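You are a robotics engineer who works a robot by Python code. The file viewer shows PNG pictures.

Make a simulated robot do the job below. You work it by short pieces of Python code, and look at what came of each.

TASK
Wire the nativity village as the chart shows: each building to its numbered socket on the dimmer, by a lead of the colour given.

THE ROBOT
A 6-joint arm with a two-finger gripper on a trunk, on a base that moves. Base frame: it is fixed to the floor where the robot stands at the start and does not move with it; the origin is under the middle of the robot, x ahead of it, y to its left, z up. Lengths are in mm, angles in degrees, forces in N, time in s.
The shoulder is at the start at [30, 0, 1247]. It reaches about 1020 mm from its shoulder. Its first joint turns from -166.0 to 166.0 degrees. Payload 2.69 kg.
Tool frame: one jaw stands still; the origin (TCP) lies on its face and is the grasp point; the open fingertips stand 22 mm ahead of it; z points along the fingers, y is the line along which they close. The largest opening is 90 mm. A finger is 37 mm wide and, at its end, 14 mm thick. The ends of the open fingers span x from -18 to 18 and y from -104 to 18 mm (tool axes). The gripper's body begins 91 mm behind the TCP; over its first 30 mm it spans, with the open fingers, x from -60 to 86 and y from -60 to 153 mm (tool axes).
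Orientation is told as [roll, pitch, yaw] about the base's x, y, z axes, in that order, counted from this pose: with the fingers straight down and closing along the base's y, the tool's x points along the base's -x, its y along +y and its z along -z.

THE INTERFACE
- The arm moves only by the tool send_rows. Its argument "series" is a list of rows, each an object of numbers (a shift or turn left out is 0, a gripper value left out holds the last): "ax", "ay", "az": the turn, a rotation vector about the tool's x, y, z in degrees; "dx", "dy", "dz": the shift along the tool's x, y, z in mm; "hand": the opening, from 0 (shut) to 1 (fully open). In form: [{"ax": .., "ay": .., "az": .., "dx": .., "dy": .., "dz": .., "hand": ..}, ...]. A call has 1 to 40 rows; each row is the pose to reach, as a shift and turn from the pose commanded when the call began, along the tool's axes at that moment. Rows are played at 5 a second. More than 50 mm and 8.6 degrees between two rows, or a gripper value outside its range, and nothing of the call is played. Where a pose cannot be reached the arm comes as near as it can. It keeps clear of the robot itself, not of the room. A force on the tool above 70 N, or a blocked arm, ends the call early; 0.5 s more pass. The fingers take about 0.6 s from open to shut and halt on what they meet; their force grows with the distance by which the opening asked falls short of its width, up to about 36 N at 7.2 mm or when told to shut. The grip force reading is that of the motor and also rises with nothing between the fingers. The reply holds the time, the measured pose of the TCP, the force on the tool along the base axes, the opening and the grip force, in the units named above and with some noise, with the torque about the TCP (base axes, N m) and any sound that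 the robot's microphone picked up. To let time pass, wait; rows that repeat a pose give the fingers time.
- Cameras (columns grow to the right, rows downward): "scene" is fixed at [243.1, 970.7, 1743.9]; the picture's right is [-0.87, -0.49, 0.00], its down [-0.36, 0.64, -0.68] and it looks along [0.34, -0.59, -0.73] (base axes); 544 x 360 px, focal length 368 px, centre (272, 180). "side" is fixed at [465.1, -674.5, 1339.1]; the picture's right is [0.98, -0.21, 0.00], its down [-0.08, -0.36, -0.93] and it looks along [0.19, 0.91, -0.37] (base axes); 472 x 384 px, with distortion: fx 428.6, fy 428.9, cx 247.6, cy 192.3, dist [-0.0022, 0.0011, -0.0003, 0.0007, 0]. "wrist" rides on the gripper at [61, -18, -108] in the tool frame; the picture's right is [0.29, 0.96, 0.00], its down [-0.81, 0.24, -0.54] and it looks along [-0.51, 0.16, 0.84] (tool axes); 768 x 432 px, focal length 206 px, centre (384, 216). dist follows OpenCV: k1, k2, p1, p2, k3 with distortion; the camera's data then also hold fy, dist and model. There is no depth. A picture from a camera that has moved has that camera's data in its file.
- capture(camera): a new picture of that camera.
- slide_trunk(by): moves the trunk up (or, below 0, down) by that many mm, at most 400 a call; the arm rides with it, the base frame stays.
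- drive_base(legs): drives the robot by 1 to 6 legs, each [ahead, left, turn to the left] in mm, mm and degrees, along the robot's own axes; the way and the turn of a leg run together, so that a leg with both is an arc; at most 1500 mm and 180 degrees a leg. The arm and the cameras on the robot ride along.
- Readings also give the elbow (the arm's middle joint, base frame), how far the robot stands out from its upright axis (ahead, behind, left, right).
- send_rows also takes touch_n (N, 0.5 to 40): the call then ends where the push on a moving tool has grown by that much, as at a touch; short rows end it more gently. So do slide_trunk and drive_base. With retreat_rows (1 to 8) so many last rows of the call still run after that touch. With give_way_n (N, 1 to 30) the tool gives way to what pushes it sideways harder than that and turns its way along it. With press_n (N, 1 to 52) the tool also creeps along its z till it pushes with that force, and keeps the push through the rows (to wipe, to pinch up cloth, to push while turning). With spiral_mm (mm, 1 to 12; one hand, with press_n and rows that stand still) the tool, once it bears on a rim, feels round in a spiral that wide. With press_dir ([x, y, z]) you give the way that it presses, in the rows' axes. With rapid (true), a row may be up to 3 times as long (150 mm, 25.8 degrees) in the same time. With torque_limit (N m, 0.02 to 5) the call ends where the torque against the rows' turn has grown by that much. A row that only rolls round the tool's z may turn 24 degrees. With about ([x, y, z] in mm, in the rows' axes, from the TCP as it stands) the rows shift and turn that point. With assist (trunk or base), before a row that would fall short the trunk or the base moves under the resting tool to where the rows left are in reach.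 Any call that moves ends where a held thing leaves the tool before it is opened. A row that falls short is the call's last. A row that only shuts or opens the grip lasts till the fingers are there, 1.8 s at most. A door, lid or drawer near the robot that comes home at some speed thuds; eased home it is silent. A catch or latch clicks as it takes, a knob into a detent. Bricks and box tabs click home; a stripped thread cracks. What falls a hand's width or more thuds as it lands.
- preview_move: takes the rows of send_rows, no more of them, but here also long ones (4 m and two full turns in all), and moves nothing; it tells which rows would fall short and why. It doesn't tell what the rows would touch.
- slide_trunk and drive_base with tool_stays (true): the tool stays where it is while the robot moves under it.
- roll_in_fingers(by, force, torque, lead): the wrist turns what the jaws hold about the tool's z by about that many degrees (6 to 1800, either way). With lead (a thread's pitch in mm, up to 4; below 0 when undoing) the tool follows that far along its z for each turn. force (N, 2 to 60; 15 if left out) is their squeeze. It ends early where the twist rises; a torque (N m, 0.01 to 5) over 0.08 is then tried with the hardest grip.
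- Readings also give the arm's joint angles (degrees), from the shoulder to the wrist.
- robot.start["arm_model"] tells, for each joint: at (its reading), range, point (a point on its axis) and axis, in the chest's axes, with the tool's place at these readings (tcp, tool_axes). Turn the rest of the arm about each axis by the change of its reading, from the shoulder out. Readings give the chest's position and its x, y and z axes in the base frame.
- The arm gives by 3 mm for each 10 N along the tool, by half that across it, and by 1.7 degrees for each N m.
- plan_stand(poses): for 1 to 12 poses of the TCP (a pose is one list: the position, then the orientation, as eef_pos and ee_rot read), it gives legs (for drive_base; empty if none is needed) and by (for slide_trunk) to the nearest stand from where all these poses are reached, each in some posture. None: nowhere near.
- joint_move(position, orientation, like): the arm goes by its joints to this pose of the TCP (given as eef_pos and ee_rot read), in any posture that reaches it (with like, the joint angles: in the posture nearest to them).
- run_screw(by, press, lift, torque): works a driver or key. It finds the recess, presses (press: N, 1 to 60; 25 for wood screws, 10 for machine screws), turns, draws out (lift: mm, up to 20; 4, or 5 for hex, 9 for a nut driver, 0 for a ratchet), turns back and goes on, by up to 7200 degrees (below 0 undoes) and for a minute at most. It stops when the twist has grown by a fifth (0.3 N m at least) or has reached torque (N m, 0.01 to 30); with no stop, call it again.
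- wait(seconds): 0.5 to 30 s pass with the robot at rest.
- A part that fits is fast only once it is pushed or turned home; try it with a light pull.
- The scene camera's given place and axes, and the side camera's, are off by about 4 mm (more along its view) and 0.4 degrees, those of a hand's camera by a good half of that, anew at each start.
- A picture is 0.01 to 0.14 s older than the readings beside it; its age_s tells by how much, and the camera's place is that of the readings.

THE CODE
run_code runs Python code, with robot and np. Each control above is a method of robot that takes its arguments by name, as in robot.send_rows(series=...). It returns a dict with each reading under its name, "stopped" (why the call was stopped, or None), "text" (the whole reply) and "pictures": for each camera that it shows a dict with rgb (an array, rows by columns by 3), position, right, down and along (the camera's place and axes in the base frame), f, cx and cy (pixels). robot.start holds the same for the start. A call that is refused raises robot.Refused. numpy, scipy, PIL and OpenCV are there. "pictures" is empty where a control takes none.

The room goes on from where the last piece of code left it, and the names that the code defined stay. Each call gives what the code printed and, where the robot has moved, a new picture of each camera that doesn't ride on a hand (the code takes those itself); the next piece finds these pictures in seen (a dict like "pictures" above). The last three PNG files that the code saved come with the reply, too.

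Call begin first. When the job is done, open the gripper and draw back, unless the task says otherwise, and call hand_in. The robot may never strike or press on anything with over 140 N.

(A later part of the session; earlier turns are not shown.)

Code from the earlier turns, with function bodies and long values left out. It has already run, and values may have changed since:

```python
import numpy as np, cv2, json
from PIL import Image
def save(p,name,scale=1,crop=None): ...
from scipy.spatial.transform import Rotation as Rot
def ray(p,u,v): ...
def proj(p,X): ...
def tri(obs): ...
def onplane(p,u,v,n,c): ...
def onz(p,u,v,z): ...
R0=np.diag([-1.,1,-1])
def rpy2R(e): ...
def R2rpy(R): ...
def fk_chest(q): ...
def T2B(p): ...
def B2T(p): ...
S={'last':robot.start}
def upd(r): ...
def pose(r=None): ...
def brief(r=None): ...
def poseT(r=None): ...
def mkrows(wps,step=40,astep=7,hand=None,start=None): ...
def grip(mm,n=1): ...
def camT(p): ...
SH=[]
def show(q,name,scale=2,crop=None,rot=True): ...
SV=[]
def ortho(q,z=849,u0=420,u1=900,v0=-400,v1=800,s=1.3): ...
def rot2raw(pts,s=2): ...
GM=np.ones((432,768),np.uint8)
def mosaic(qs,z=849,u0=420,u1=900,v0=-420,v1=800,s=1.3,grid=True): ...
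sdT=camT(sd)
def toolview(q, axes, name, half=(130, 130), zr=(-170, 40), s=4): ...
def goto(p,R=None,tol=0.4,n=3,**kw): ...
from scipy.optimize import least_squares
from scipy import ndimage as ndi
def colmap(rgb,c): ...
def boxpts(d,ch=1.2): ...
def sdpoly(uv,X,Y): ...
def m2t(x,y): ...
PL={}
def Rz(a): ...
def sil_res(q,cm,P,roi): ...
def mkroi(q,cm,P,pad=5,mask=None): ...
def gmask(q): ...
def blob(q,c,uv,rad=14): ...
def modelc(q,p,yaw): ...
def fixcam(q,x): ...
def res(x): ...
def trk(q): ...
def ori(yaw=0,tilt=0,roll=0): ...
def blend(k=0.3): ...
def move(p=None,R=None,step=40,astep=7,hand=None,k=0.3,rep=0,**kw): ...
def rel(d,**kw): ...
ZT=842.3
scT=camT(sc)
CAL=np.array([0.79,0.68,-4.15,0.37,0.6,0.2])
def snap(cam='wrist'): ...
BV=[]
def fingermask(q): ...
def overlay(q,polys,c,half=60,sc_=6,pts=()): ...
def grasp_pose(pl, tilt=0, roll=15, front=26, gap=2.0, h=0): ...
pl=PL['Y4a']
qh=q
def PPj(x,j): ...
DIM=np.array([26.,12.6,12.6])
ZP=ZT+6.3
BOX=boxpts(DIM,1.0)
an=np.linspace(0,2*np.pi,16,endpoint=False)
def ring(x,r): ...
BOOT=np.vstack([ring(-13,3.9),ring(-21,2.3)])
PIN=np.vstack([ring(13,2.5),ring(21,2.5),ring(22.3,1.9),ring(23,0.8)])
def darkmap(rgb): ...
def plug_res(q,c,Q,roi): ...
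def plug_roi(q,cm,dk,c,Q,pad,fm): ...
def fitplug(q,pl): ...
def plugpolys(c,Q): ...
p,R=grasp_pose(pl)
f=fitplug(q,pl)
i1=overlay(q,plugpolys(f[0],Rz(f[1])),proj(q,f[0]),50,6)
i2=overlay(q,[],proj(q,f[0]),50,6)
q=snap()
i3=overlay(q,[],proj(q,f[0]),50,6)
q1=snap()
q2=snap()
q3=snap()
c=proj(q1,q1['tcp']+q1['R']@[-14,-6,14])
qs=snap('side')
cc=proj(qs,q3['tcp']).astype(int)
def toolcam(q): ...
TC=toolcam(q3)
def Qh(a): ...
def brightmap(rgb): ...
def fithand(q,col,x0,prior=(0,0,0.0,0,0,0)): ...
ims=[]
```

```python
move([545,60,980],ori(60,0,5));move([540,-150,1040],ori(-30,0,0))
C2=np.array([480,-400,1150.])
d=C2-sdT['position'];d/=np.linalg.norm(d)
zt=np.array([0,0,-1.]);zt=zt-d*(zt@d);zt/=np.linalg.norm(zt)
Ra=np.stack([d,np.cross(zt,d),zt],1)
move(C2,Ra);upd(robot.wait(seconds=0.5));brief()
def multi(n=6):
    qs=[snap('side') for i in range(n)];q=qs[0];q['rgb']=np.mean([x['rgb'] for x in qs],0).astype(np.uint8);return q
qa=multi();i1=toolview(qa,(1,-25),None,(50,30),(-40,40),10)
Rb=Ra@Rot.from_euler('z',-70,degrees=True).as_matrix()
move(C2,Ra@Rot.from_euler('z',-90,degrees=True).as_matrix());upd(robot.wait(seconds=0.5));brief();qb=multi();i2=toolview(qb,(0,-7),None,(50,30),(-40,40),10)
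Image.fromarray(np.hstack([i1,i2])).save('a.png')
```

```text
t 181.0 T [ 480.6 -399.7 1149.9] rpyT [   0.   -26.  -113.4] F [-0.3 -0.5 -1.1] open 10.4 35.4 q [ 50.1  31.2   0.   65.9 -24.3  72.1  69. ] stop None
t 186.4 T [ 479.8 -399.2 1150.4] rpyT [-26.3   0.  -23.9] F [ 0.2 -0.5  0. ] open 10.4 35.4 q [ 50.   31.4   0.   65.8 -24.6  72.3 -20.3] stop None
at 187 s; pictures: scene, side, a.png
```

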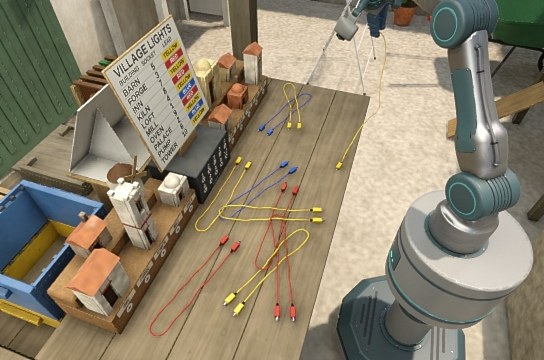

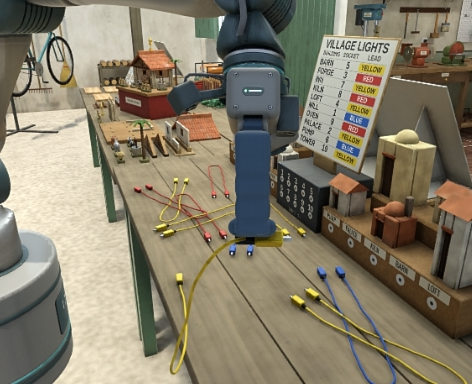

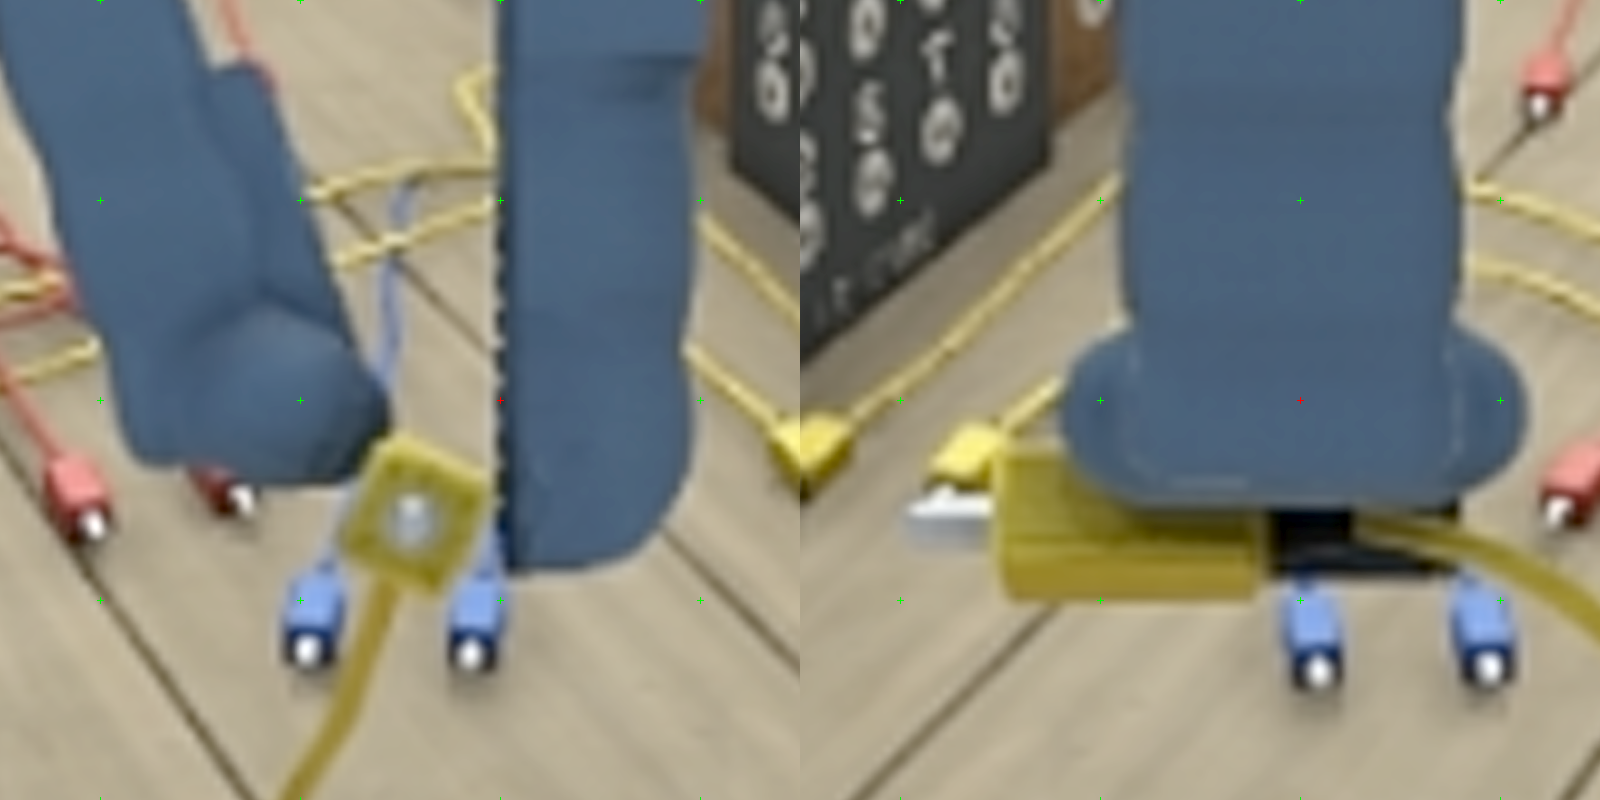

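```python
C3=np.array([500,-330,1010.])
d=C3+[0,0,130]-sdT['position'];d/=np.linalg.norm(d)
zt=np.array([0,0,-1.]);zt=zt-d*(zt@d);zt/=np.linalg.norm(zt)
Ra=np.stack([d,np.cross(zt,d),zt],1)
move(C3,Ra);upd(robot.wait(seconds=0.5));brief()
qa=multi(3);toolview(qa,(1,-30),'a.png',(90,200),(-300,40),3)
Rc=Ra@Rot.from_euler('z',90,degrees=True).as_matrix()
pv=robot.preview_move(series=mkrows([(C3,Rc)],start=S['cmd']));print(pv['text'])
move(C3,Rc);upd(robot.wait(seconds=0.5));brief();qc=multi(3);toolview(qc,(0,125),'b.png',(120,120),(-300,40),3);toolview(qc,(0,0),'c.png',(120,120),(-300,40),3)
```

```text
t 191.2 T [ 500.2 -329.4 1010. ] rpyT [  -0.4  -23.7 -112. ] F [ 0.1 -0.1  0.2] open 10.4 36.3 q [ 45.1  30.4   0.   88.6 -27.   54.7  82. ] stop None
every row is in reach
t 194.7 T [ 501.1 -329.8 1010.5] rpyT [ 23.6  -0.  157.6] F [0.6 0.8 0.7] open 10.4 36.2 q [ 45.1  30.3   0.   88.8 -27.1  54.4 172.3] stop None
at 195 s; pictures: scene, side, a.png, b.png, c.png
```

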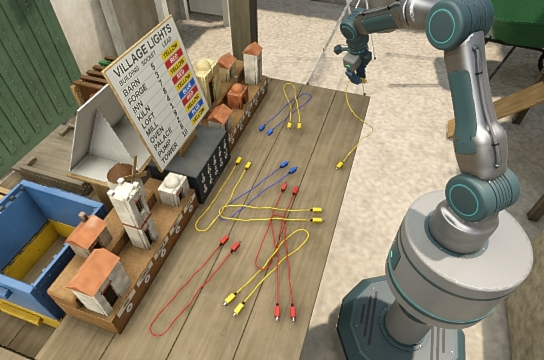

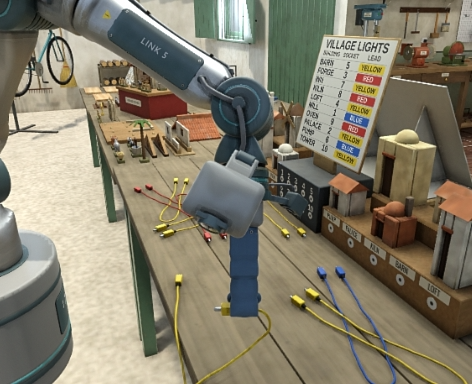

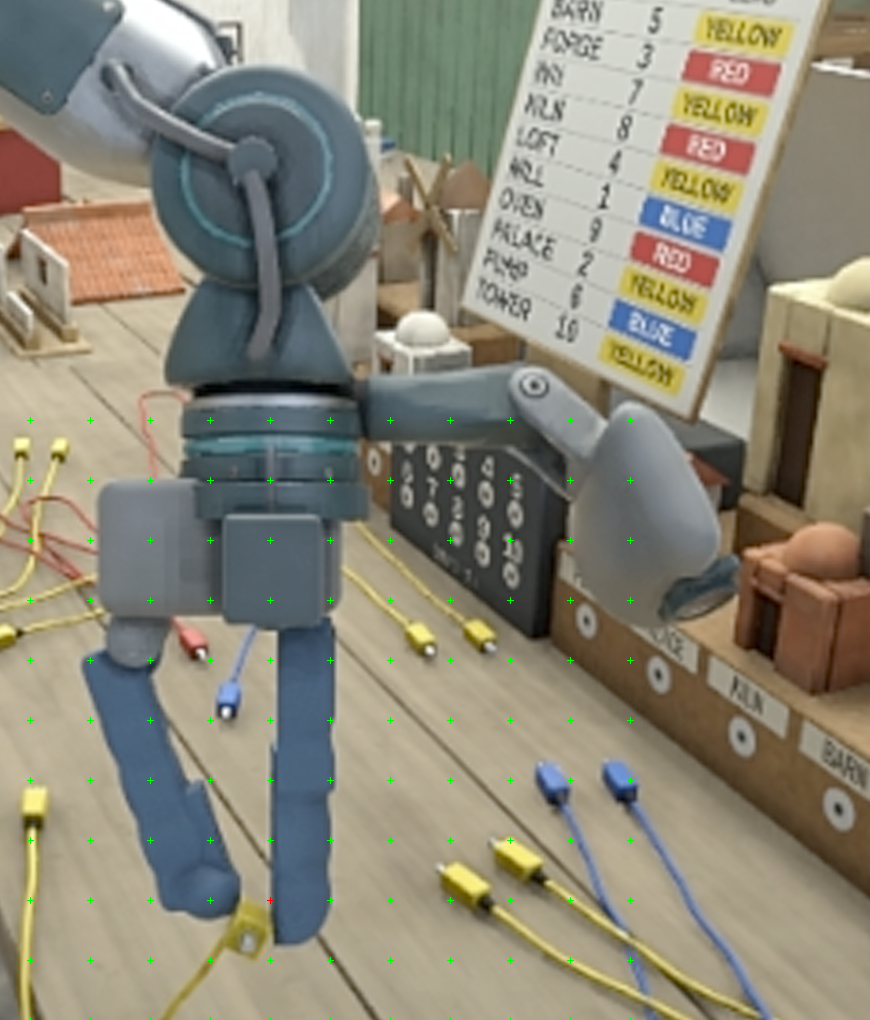

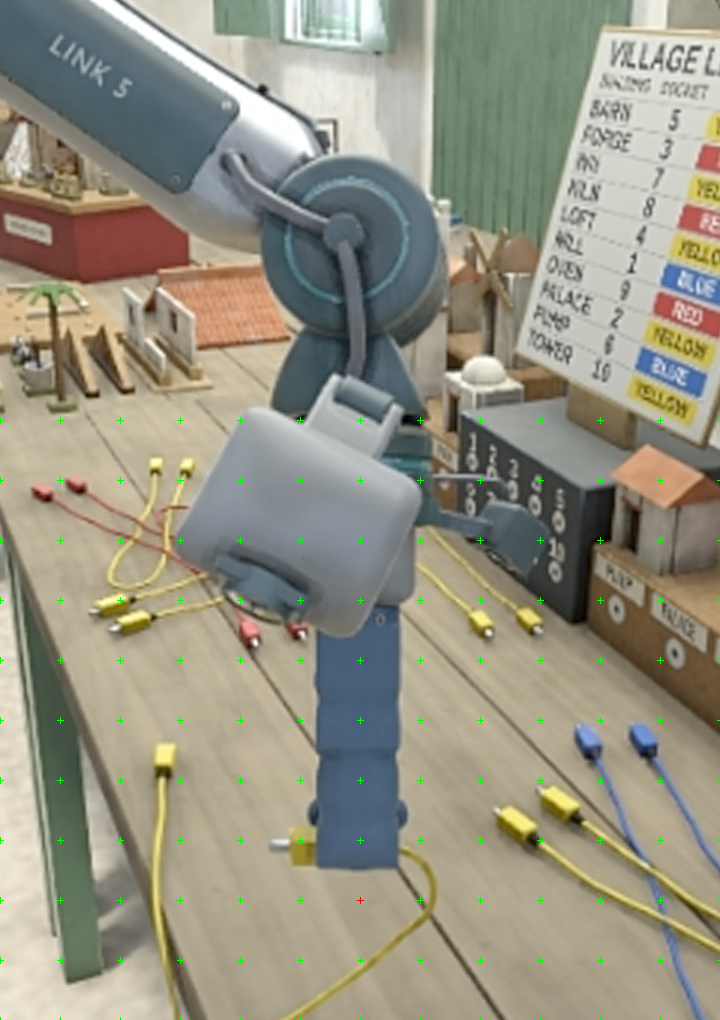

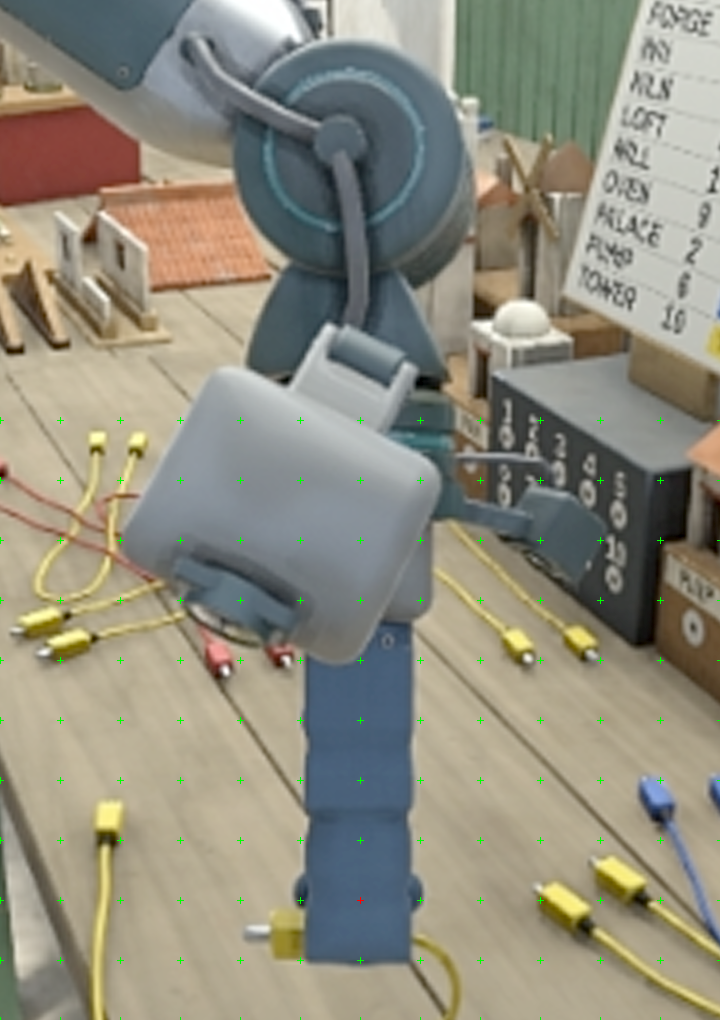

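```python
move(C3,Ra);move([560,-260,940],ori(-60,0,15),astep=8)
move([560,-260,872],step=20);r=move([560,-260,856],step=1,touch_n=3);brief()
grip(14);grip(19);brief();rel([0,0,30],step=10)
pl=PL['Y4a'];pl['yaw']=-60;pl['p']=np.r_[(S['cmd'][0]+Rz(-60)@[17,-5,0])[:2],ZP]
grip(28);q=snap();f=fitplug(q,pl);print(f);pl['p'],pl['yaw']=f[:2]
Image.fromarray(overlay(q,plugpolys(f[0],Rz(f[1])),proj(q,f[0]),50,6)).save('a.png')
```

```text
t 203.4 T [ 560.1 -259.5  864.8] rpyT [ 14.8   0.  -59.9] F [-0.4 -0.5  2. ] open 10.4 35.9 q [50.3 42.   0.  90.7 20.3 46.3 -4.2] stop stopped in row 9: the force on the tool changed by as much as was asked; the commanded pose now lies on the row's line, as far along as the tool got
t 204.8 T [ 559.7 -259.4  865.4] rpyT [ 15.2   0.1 -59.9] F [-0.   0.8  0.2] open 18.6 0.0 q [50.5 41.9  0.  91.  21.  46.3 -4.8] stop None
(array([ 563. , -270.7,  848.6]), np.float64(-40.78691941429045), np.float64(0.20638593363721794))
at 206 s; pictures: scene, side, a.png
```

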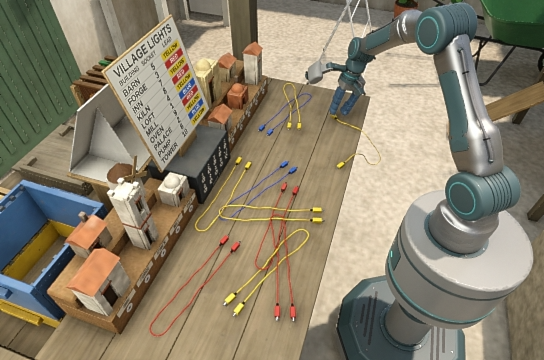

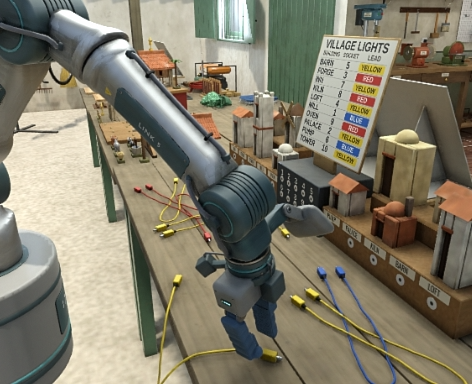

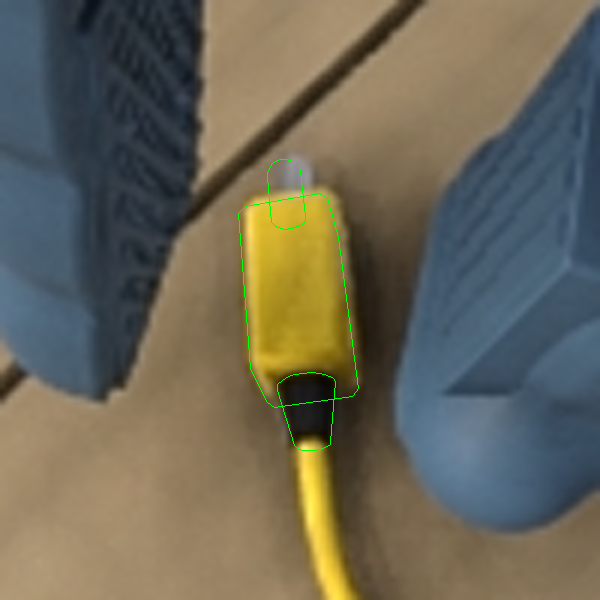

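```python
def touchdown(d=8,f=3):
    return move(S['cmd'][0]-[0,0,d],step=1,touch_n=f)
LOG={}
def pick(pl,front=30,roll=15,tilt=0,op=24,gap=2.0,name='a.png',hover=True):
    ims=[]
    for h in ((40,16) if hover else (16,)):
        p,R=grasp_pose(pl,tilt,roll,front,gap);move(p+[0,0,h],R,hand=op/90,k=0.5);q=snap();f=fitplug(q,pl)
        print('fit',f[0],round(f[1],1),round(f[2],3),'d',f[0]-pl['p'])
        if f[2]>0.27 or np.linalg.norm(f[0]-pl['p'])>12:
            Image.fromarray(overlay(q,plugpolys(f[0],Rz(f[1])),proj(q,f[0]),100,5)).save(name);raise RuntimeError('poor fit')
        pl['p'],pl['yaw']=f[:2]
    ims.append(overlay(q,plugpolys(f[0],Rz(f[1])),proj(q,f[0]),45,5))
    S['cmd']=(q['tcp'],S['cmd'][1])
    p,R=grasp_pose(pl,tilt,roll,front,gap);move(p+[0,0,16],R,k=0)
    r=move(p+[0,0,-2],step=1.5,touch_n=3);z1=poseT()[0][2]
    if z1>868: brief();raise RuntimeError('touched too high')
    grip(15);touchdown(7);z2=poseT()[0][2]
    c=proj(TC,[-17,-7,12]);q=snap();ims.append(overlay(q,[],c,45,5));LOG['pre']=q
    grip(0,2);o1=S['last']['opening'];q=snap();ims.append(overlay(q,[],c,45,5));LOG['shut']=q
    rel([0,0,12],step=4,k=0);q=snap();ims.append(overlay(q,[],c,45,5));LOG['held']=q
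    print('z',z1,z2,'opening',o1,S['last']['opening'],S['last']['finger_force'])
    Image.fromarray(np.hstack(ims)).save(name)
pick(pl)
```

```text
fit [ 562.4 -270.5  848.6] -40.8 0.174 d [-0.5  0.2  0. ]
fit [ 562.4 -271.3  848.6] -42.0 0.206 d [-0.  -0.9  0. ]
z 864.5 862.2 opening 12.0 12.0 36.0
at 215 s; pictures: scene, side, a.png
```

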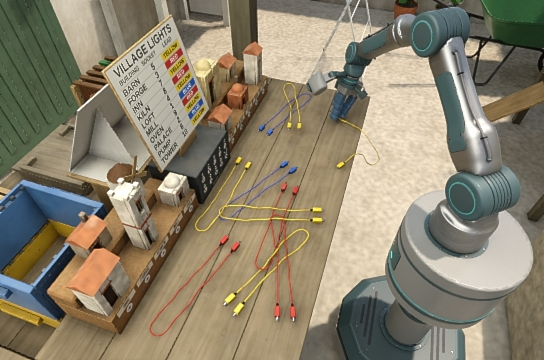

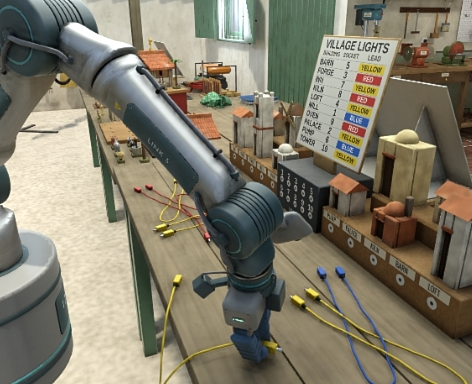

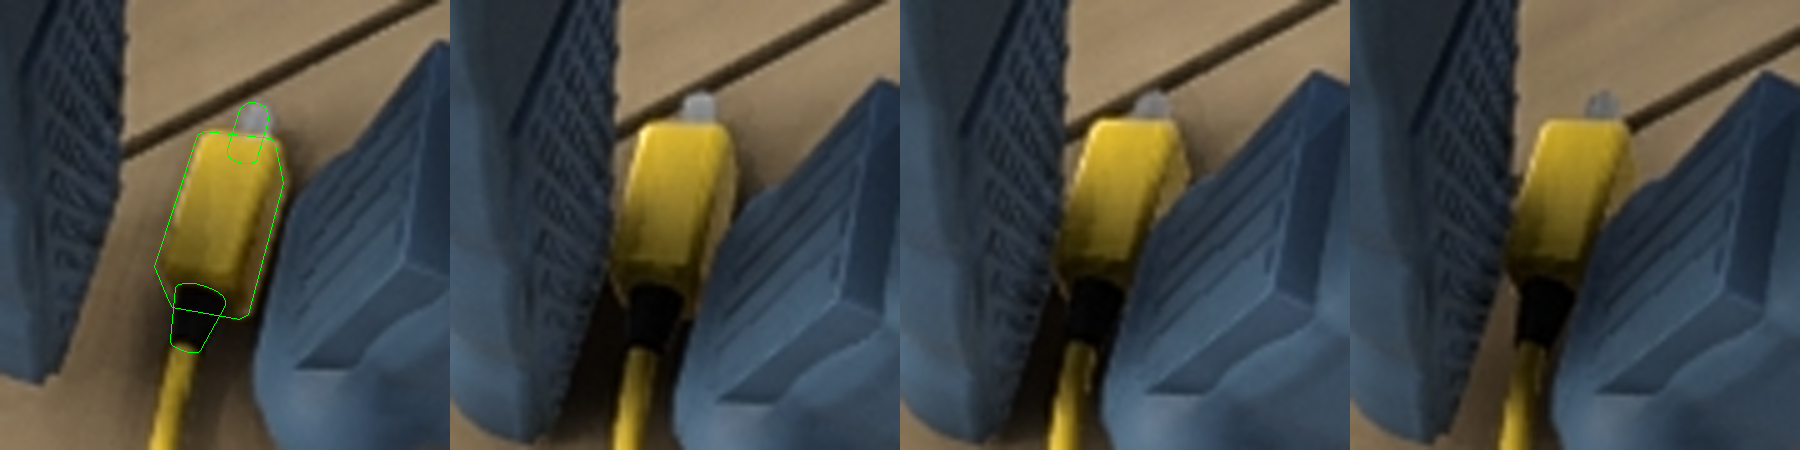

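```python
def putdown(pos,yaw=None):
    yaw=R2rpy(S['cmd'][1])[2] if yaw is None else yaw
    move([pos[0],pos[1],872],ori(yaw,0,15),step=20);move([pos[0],pos[1],855],step=1.5,touch_n=3)
    grip(19);rel([0,0,35],step=12,k=0)
    return np.r_[(S['cmd'][0]+Rz(yaw)@[17,-5,0])[:2],ZP],yaw
move([610,-425,900],ori(-60,0,15),step=15);brief()
pl['p'],pl['yaw']=putdown([610,-350],-60)
move([620,-250,980],ori(-30,0,0),hand=1.0)
DV=[]
for p,R in (([770,200,960],ori(0,30)),([770,250,930],ori(0,30)),([780,130,960],ori(0,15))):
    move(p,R);DV.append(snap())
brief();show(DV[0],'a.png');show(DV[2],'b.png')
```

```text
t 218.4 T [ 609.1 -425.2  899.9] rpyT [ 15.1   0.  -60.2] F [-1.   0.7 -1.5] open 12.0 36.0 q [55.5 66.2  0.  36.3 15.5 76.4  1.3] stop None
t 231.1 T [779.3 131.  959. ] rpyT [  0.2 -14.9   0.2] F [ 0.7 -0.4 -0.1] open 89.6 0.0 q [ 4.5 34.2  0.  88.4  2.  42.3 -5.6] stop None
at 231 s; pictures: scene, side, a.png, b.png
```

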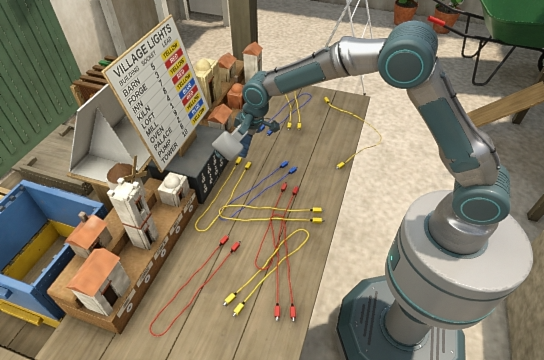

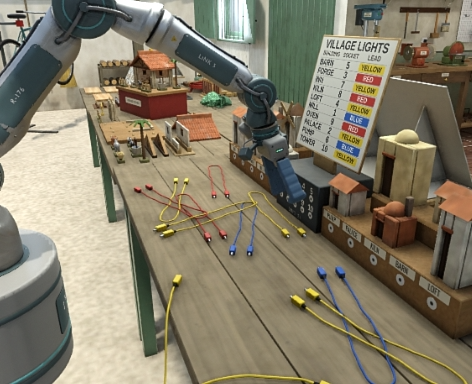

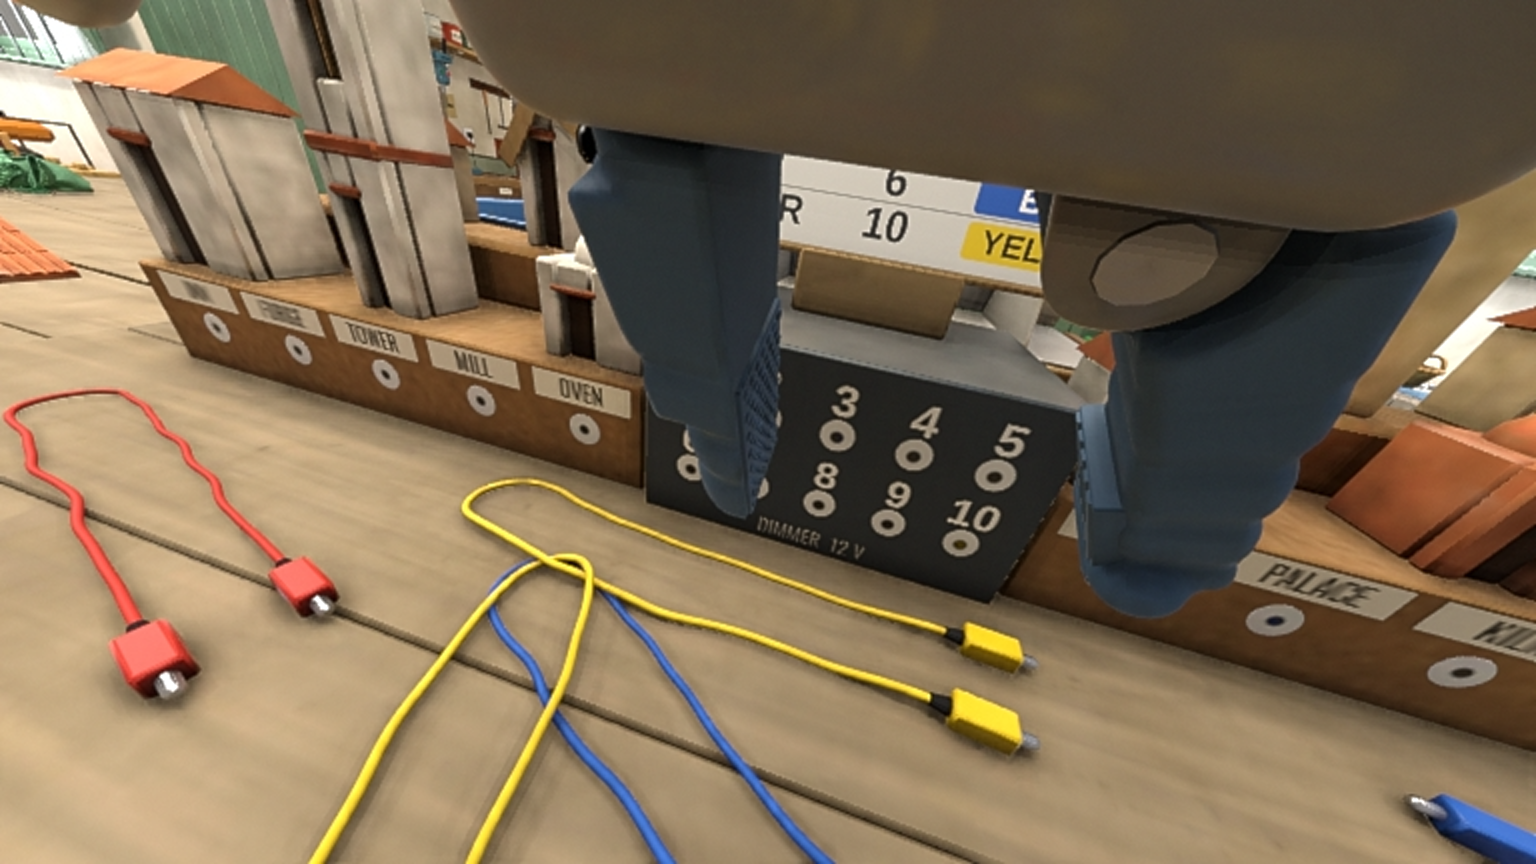

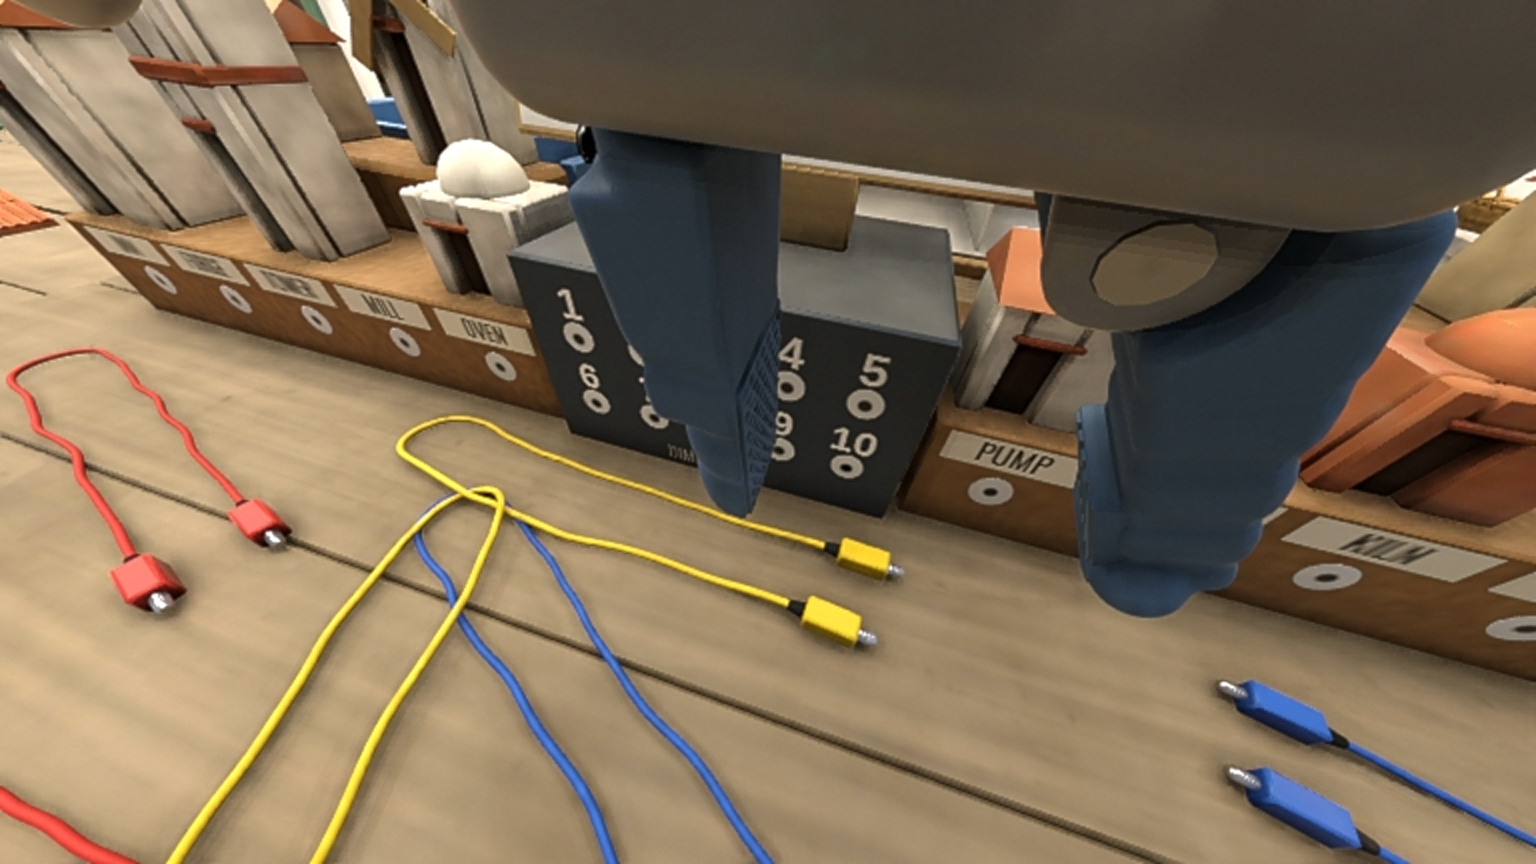

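```python
SK={}
for i in range(5):
    SK[str(i+1)]=np.array([857,259-41*i,929.]);SK[str(i+6)]=np.array([857,259-41*i,882.])
for i,n in enumerate(['OVEN','MILL','TOWER','FORGE','INN']): SK[n]=np.array([868,337+80*i,882.])
for i,n in enumerate(['PUMP','PALACE','KILN','BARN','LOFT']): SK[n]=np.array([868,15-80*i,882.])
def rect(q,P,half=20,s=4):
    V,Z=np.meshgrid(np.arange(half,-half,-1/s),np.arange(half,-half,-1/s))
    X=np.stack([np.full_like(V,P[0]),P[1]+V,P[2]+Z],-1);uv=proj(q,X).astype(np.float32)
    return cv2.remap(q['rgb'],uv[...,0]-0.5,uv[...,1]-0.5,cv2.INTER_CUBIC),V,Z,uv
def tile(ims,n):
    ims=list(ims)
    while len(ims)%n: ims.append(np.zeros_like(ims[0]))
    return np.vstack([np.hstack(ims[i:i+n]) for i in range(0,len(ims),n)])
ks=['1','5','6','8','9','10','OVEN','MILL','PUMP','PALACE']
Image.fromarray(tile([rect(q,SK[k],22,4)[0] for q in DV for k in ks],10)).save('a.png')
```

```text
at 231 s; pictures: a.png
```

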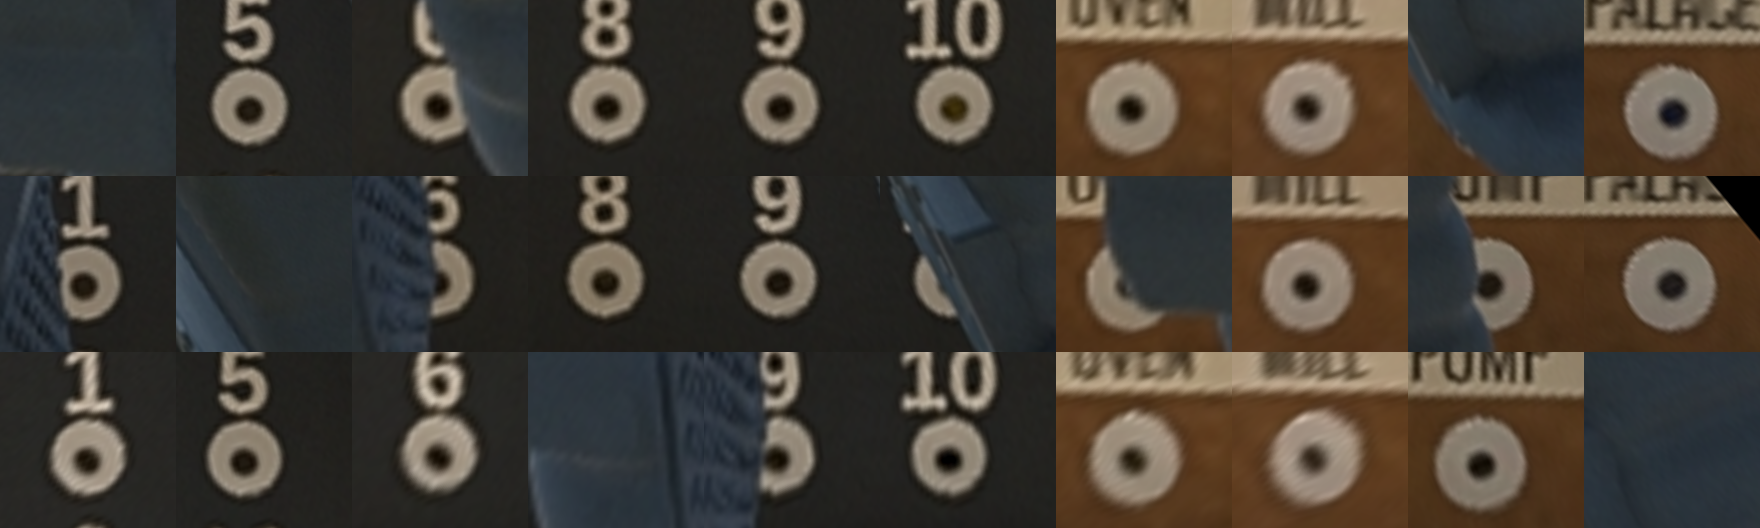

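```python
def occl(q):
    m=fingermask(q).copy()
    for c in 'yrb':
        cm=colmap(q['rgb'],c)>(0.85 if c!='b' else 0.8)
        if c=='b': cm&=q['rgb'][...,2]>q['rgb'][...,1]*1.5
        if c=='y': cm&=q['rgb'][...,1]>q['rgb'][...,0]*0.72
        if c=='r': cm&=q['rgb'][...,1]<q['rgb'][...,0]*0.42
        m&=~ndi.binary_dilation(ndi.binary_opening(cm,np.ones((3,3))),iterations=2)
    return m
def fitring(q,P,ro,search=9,mask=None,ri=3.2):
    mask=occl(q) if mask is None else mask
    im,V,Z,uv=rect(q,P,ro+search+4,2)
    g=im[...,2].astype(float);ok=cv2.remap(mask.astype(np.uint8),uv[...,0]-0.5,uv[...,1]-0.5,cv2.INTER_NEAREST)>0
    def model(c,w=2.0):
        r=np.hypot(V-c[0],Z-c[1]);return np.clip(0.5+(ro-r)/w,0,1)*np.clip(0.5+(r-ri)/w,0,1),r
    best=(-1e9,None)
    for a in np.arange(-search,search+.1,1.0):
        for b in np.arange(-search,search+.1,1.0):
            m,r=model((a,b));k=ok&(r<ro+2.5)
            if k.sum()<0.35*np.pi*(ro+2.5)**2*4: continue
            c=np.corrcoef(m[k],g[k])[0,1]
            if c>best[0]: best=(c,(a,b))
    if best[1] is None: return None
    m,r=model(best[1]);k=ok&(r<ro+2.5);vis=k.sum()/(r<ro+2.5).sum()
    s=least_squares(lambda x:(x[2]+x[3]*model(x[:2]-100)[0][k]-g[k])/30,[best[1][0]+100,best[1][1]+100,30,110],diff_step=1e-3,loss='soft_l1',f_scale=0.5)
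    c=s.x[:2]-100
    return np.array(P)+[0,c[0],c[1]],best[0],vis
RO=lambda k: 9.5 if k.isdigit() else 11.6
for k in SK: SK[k][2]-=4.5;SK[k][1]+=(3 if k.isdigit() else 2)
RV=DV+[fixcam(v,CAL) for v in SV]+[BV[2]]
ROB=[]
for i,q in enumerate(RV):
    mk=occl(q)&(GM>0 if q['open']<5 else True)
    for k,P in SK.items():
        c=proj(q,P);dd=P-q['position']
        if not(15<c[0]<753 and 15<c[1]<417) or np.linalg.norm(dd)>400 or dd@q['along']<20 or dd[0]<0.45*np.linalg.norm(dd): continue
        f=fitring(q,P,RO(k),5,mk)
        if f and f[1]>0.8 and f[2]>0.8: ROB.append((i,k,proj(q,f[0])))
for k in SK:
    o=[(RV[i],*c) for i,kk,c in ROB if kk==k]
    if len(o)>1: X,e=tri(o);print(k,X,e)
```

```text
1 [856.5 258.3 925.2] [0.3 0.3]
6 [857.6 259.5 877.9] [0.2 0.4 0.5]
2 [858.2 219.8 923.6] [0.4 0.4]
7 [858.1 219.7 877.3] [0.3 0.3]
3 [858.7 179.4 923.7] [0.2 0.2]
8 [857.7 179.3 877.6] [0.1 0.2 0.2]
4 [858.7 138.8 923.7] [0.2 0.2]
9 [857.9 138.9 877.5] [0.2 0.2]
5 [854.4 100.1 926. ] [0.3 0.3]
10 [856.2  99.3 878.8] [0.3 0.6 0.4]
OVEN [869.2 341.1 876.2] [0.1 0.1]
MILL [870.4 422.6 875.6] [0.2 0.2]
PUMP [868.2  18.5 875.6] [0.2 0.2]
PALACE [865.5 -61.1 878.3] [0.4 0.2 0.2]
at 231 s; pictures: none, as the robot has not moved
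```

```python
for i in range(5):
    SK[str(i+1)]=np.array([857.7,259.3-40*i,924.]);SK[str(i+6)]=np.array([857.7,259.3-40*i,877.5])
for i,n in enumerate(['OVEN','MILL','TOWER','FORGE','INN']): SK[n]=np.array([869.3,341.3+80*i,877.])
for i,n in enumerate(['PUMP','PALACE','KILN','BARN','LOFT']): SK[n]=np.array([868.3,18.3-80*i,877.])
def front(q,u,v1,v0,z0=830,z1=1150,s=1.6):
    Z,V=np.meshgrid(np.arange(z1,z0,-1/s),np.arange(v1,v0,-1/s),indexing='ij')
    uv=proj(q,np.stack([np.full_like(V,u),V,Z],-1)).astype(np.float32)
    im=cv2.remap(q['rgb'],uv[...,0]-0.5,uv[...,1]-0.5,cv2.INTER_CUBIC)
    for v in range(int(np.ceil(v0/50))*50,v1,50):
        cv2.putText(im,str(v),(int((v1-v)*s)-12,im.shape[0]-4),0,0.4,(0,255,255),1)
        for z in range(850,z1,50): cv2.drawMarker(im,(int((v1-v)*s),int((z1-z)*s)),(0,255,255),cv2.MARKER_CROSS,7,1)
    for z in range(850,z1,50): cv2.putText(im,str(z),(0,int((z1-z)*s)+4),0,0.4,(0,255,255),1)
    return im
FV=[]
for p,R in (([760,330,1040],ori(0,30)),([760,-60,1040],ori(0,30))):
    move([740,p[1],1040],R);move(p);brief();FV.append(snap())
Image.fromarray(tile([front(q,885,760,240) for q in (FV[0],DV[1],scT,sdT)],2)).save('a.png')
Image.fromarray(tile([front(q,885,140,-380) for q in (FV[1],RV[6],scT,sdT)],2)).save('b.png')
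for q in (DV[0],): print(onplane(q,768-1078/2,432-410/2,[1,0,0],857.7),onplane(q,768-992/2,432-602/2,[1,0,0],857.7))
print(onplane(DV[2],768-509/2,432-254/2,[1,0,0],857.7),onplane(DV[2],768-962/2,432-345/2,[1,0,0],857.7),onplane(DV[2],768-942/2,432-420/2,[1,0,0],869))
```

```text
t 234.0 T [ 759.5  328.3 1038.7] rpyT [ -0.1 -29.8  -0.2] F [-1.3 -0.   0.9] open 89.6 0.1 q [-16.3  23.6   0.   96.8 -16.   31.7  28.3] stop None
t 238.0 T [ 758.8  -59.  1040.5] rpyT [  0. -30.  -0.] F [-0.4  0.8  0.1] open 89.6 0.1 q [ 24.5  27.    0.   91.4  20.7  35.5 -38.4] stop None
[857.7  80.  966.5] [857.7  67.2 842.1]
[857.7 287.2 965.2] [857.7  69.5 965.5] [869.   60.1 916.8]
at 238 s; pictures: scene, side, a.png, b.png
```

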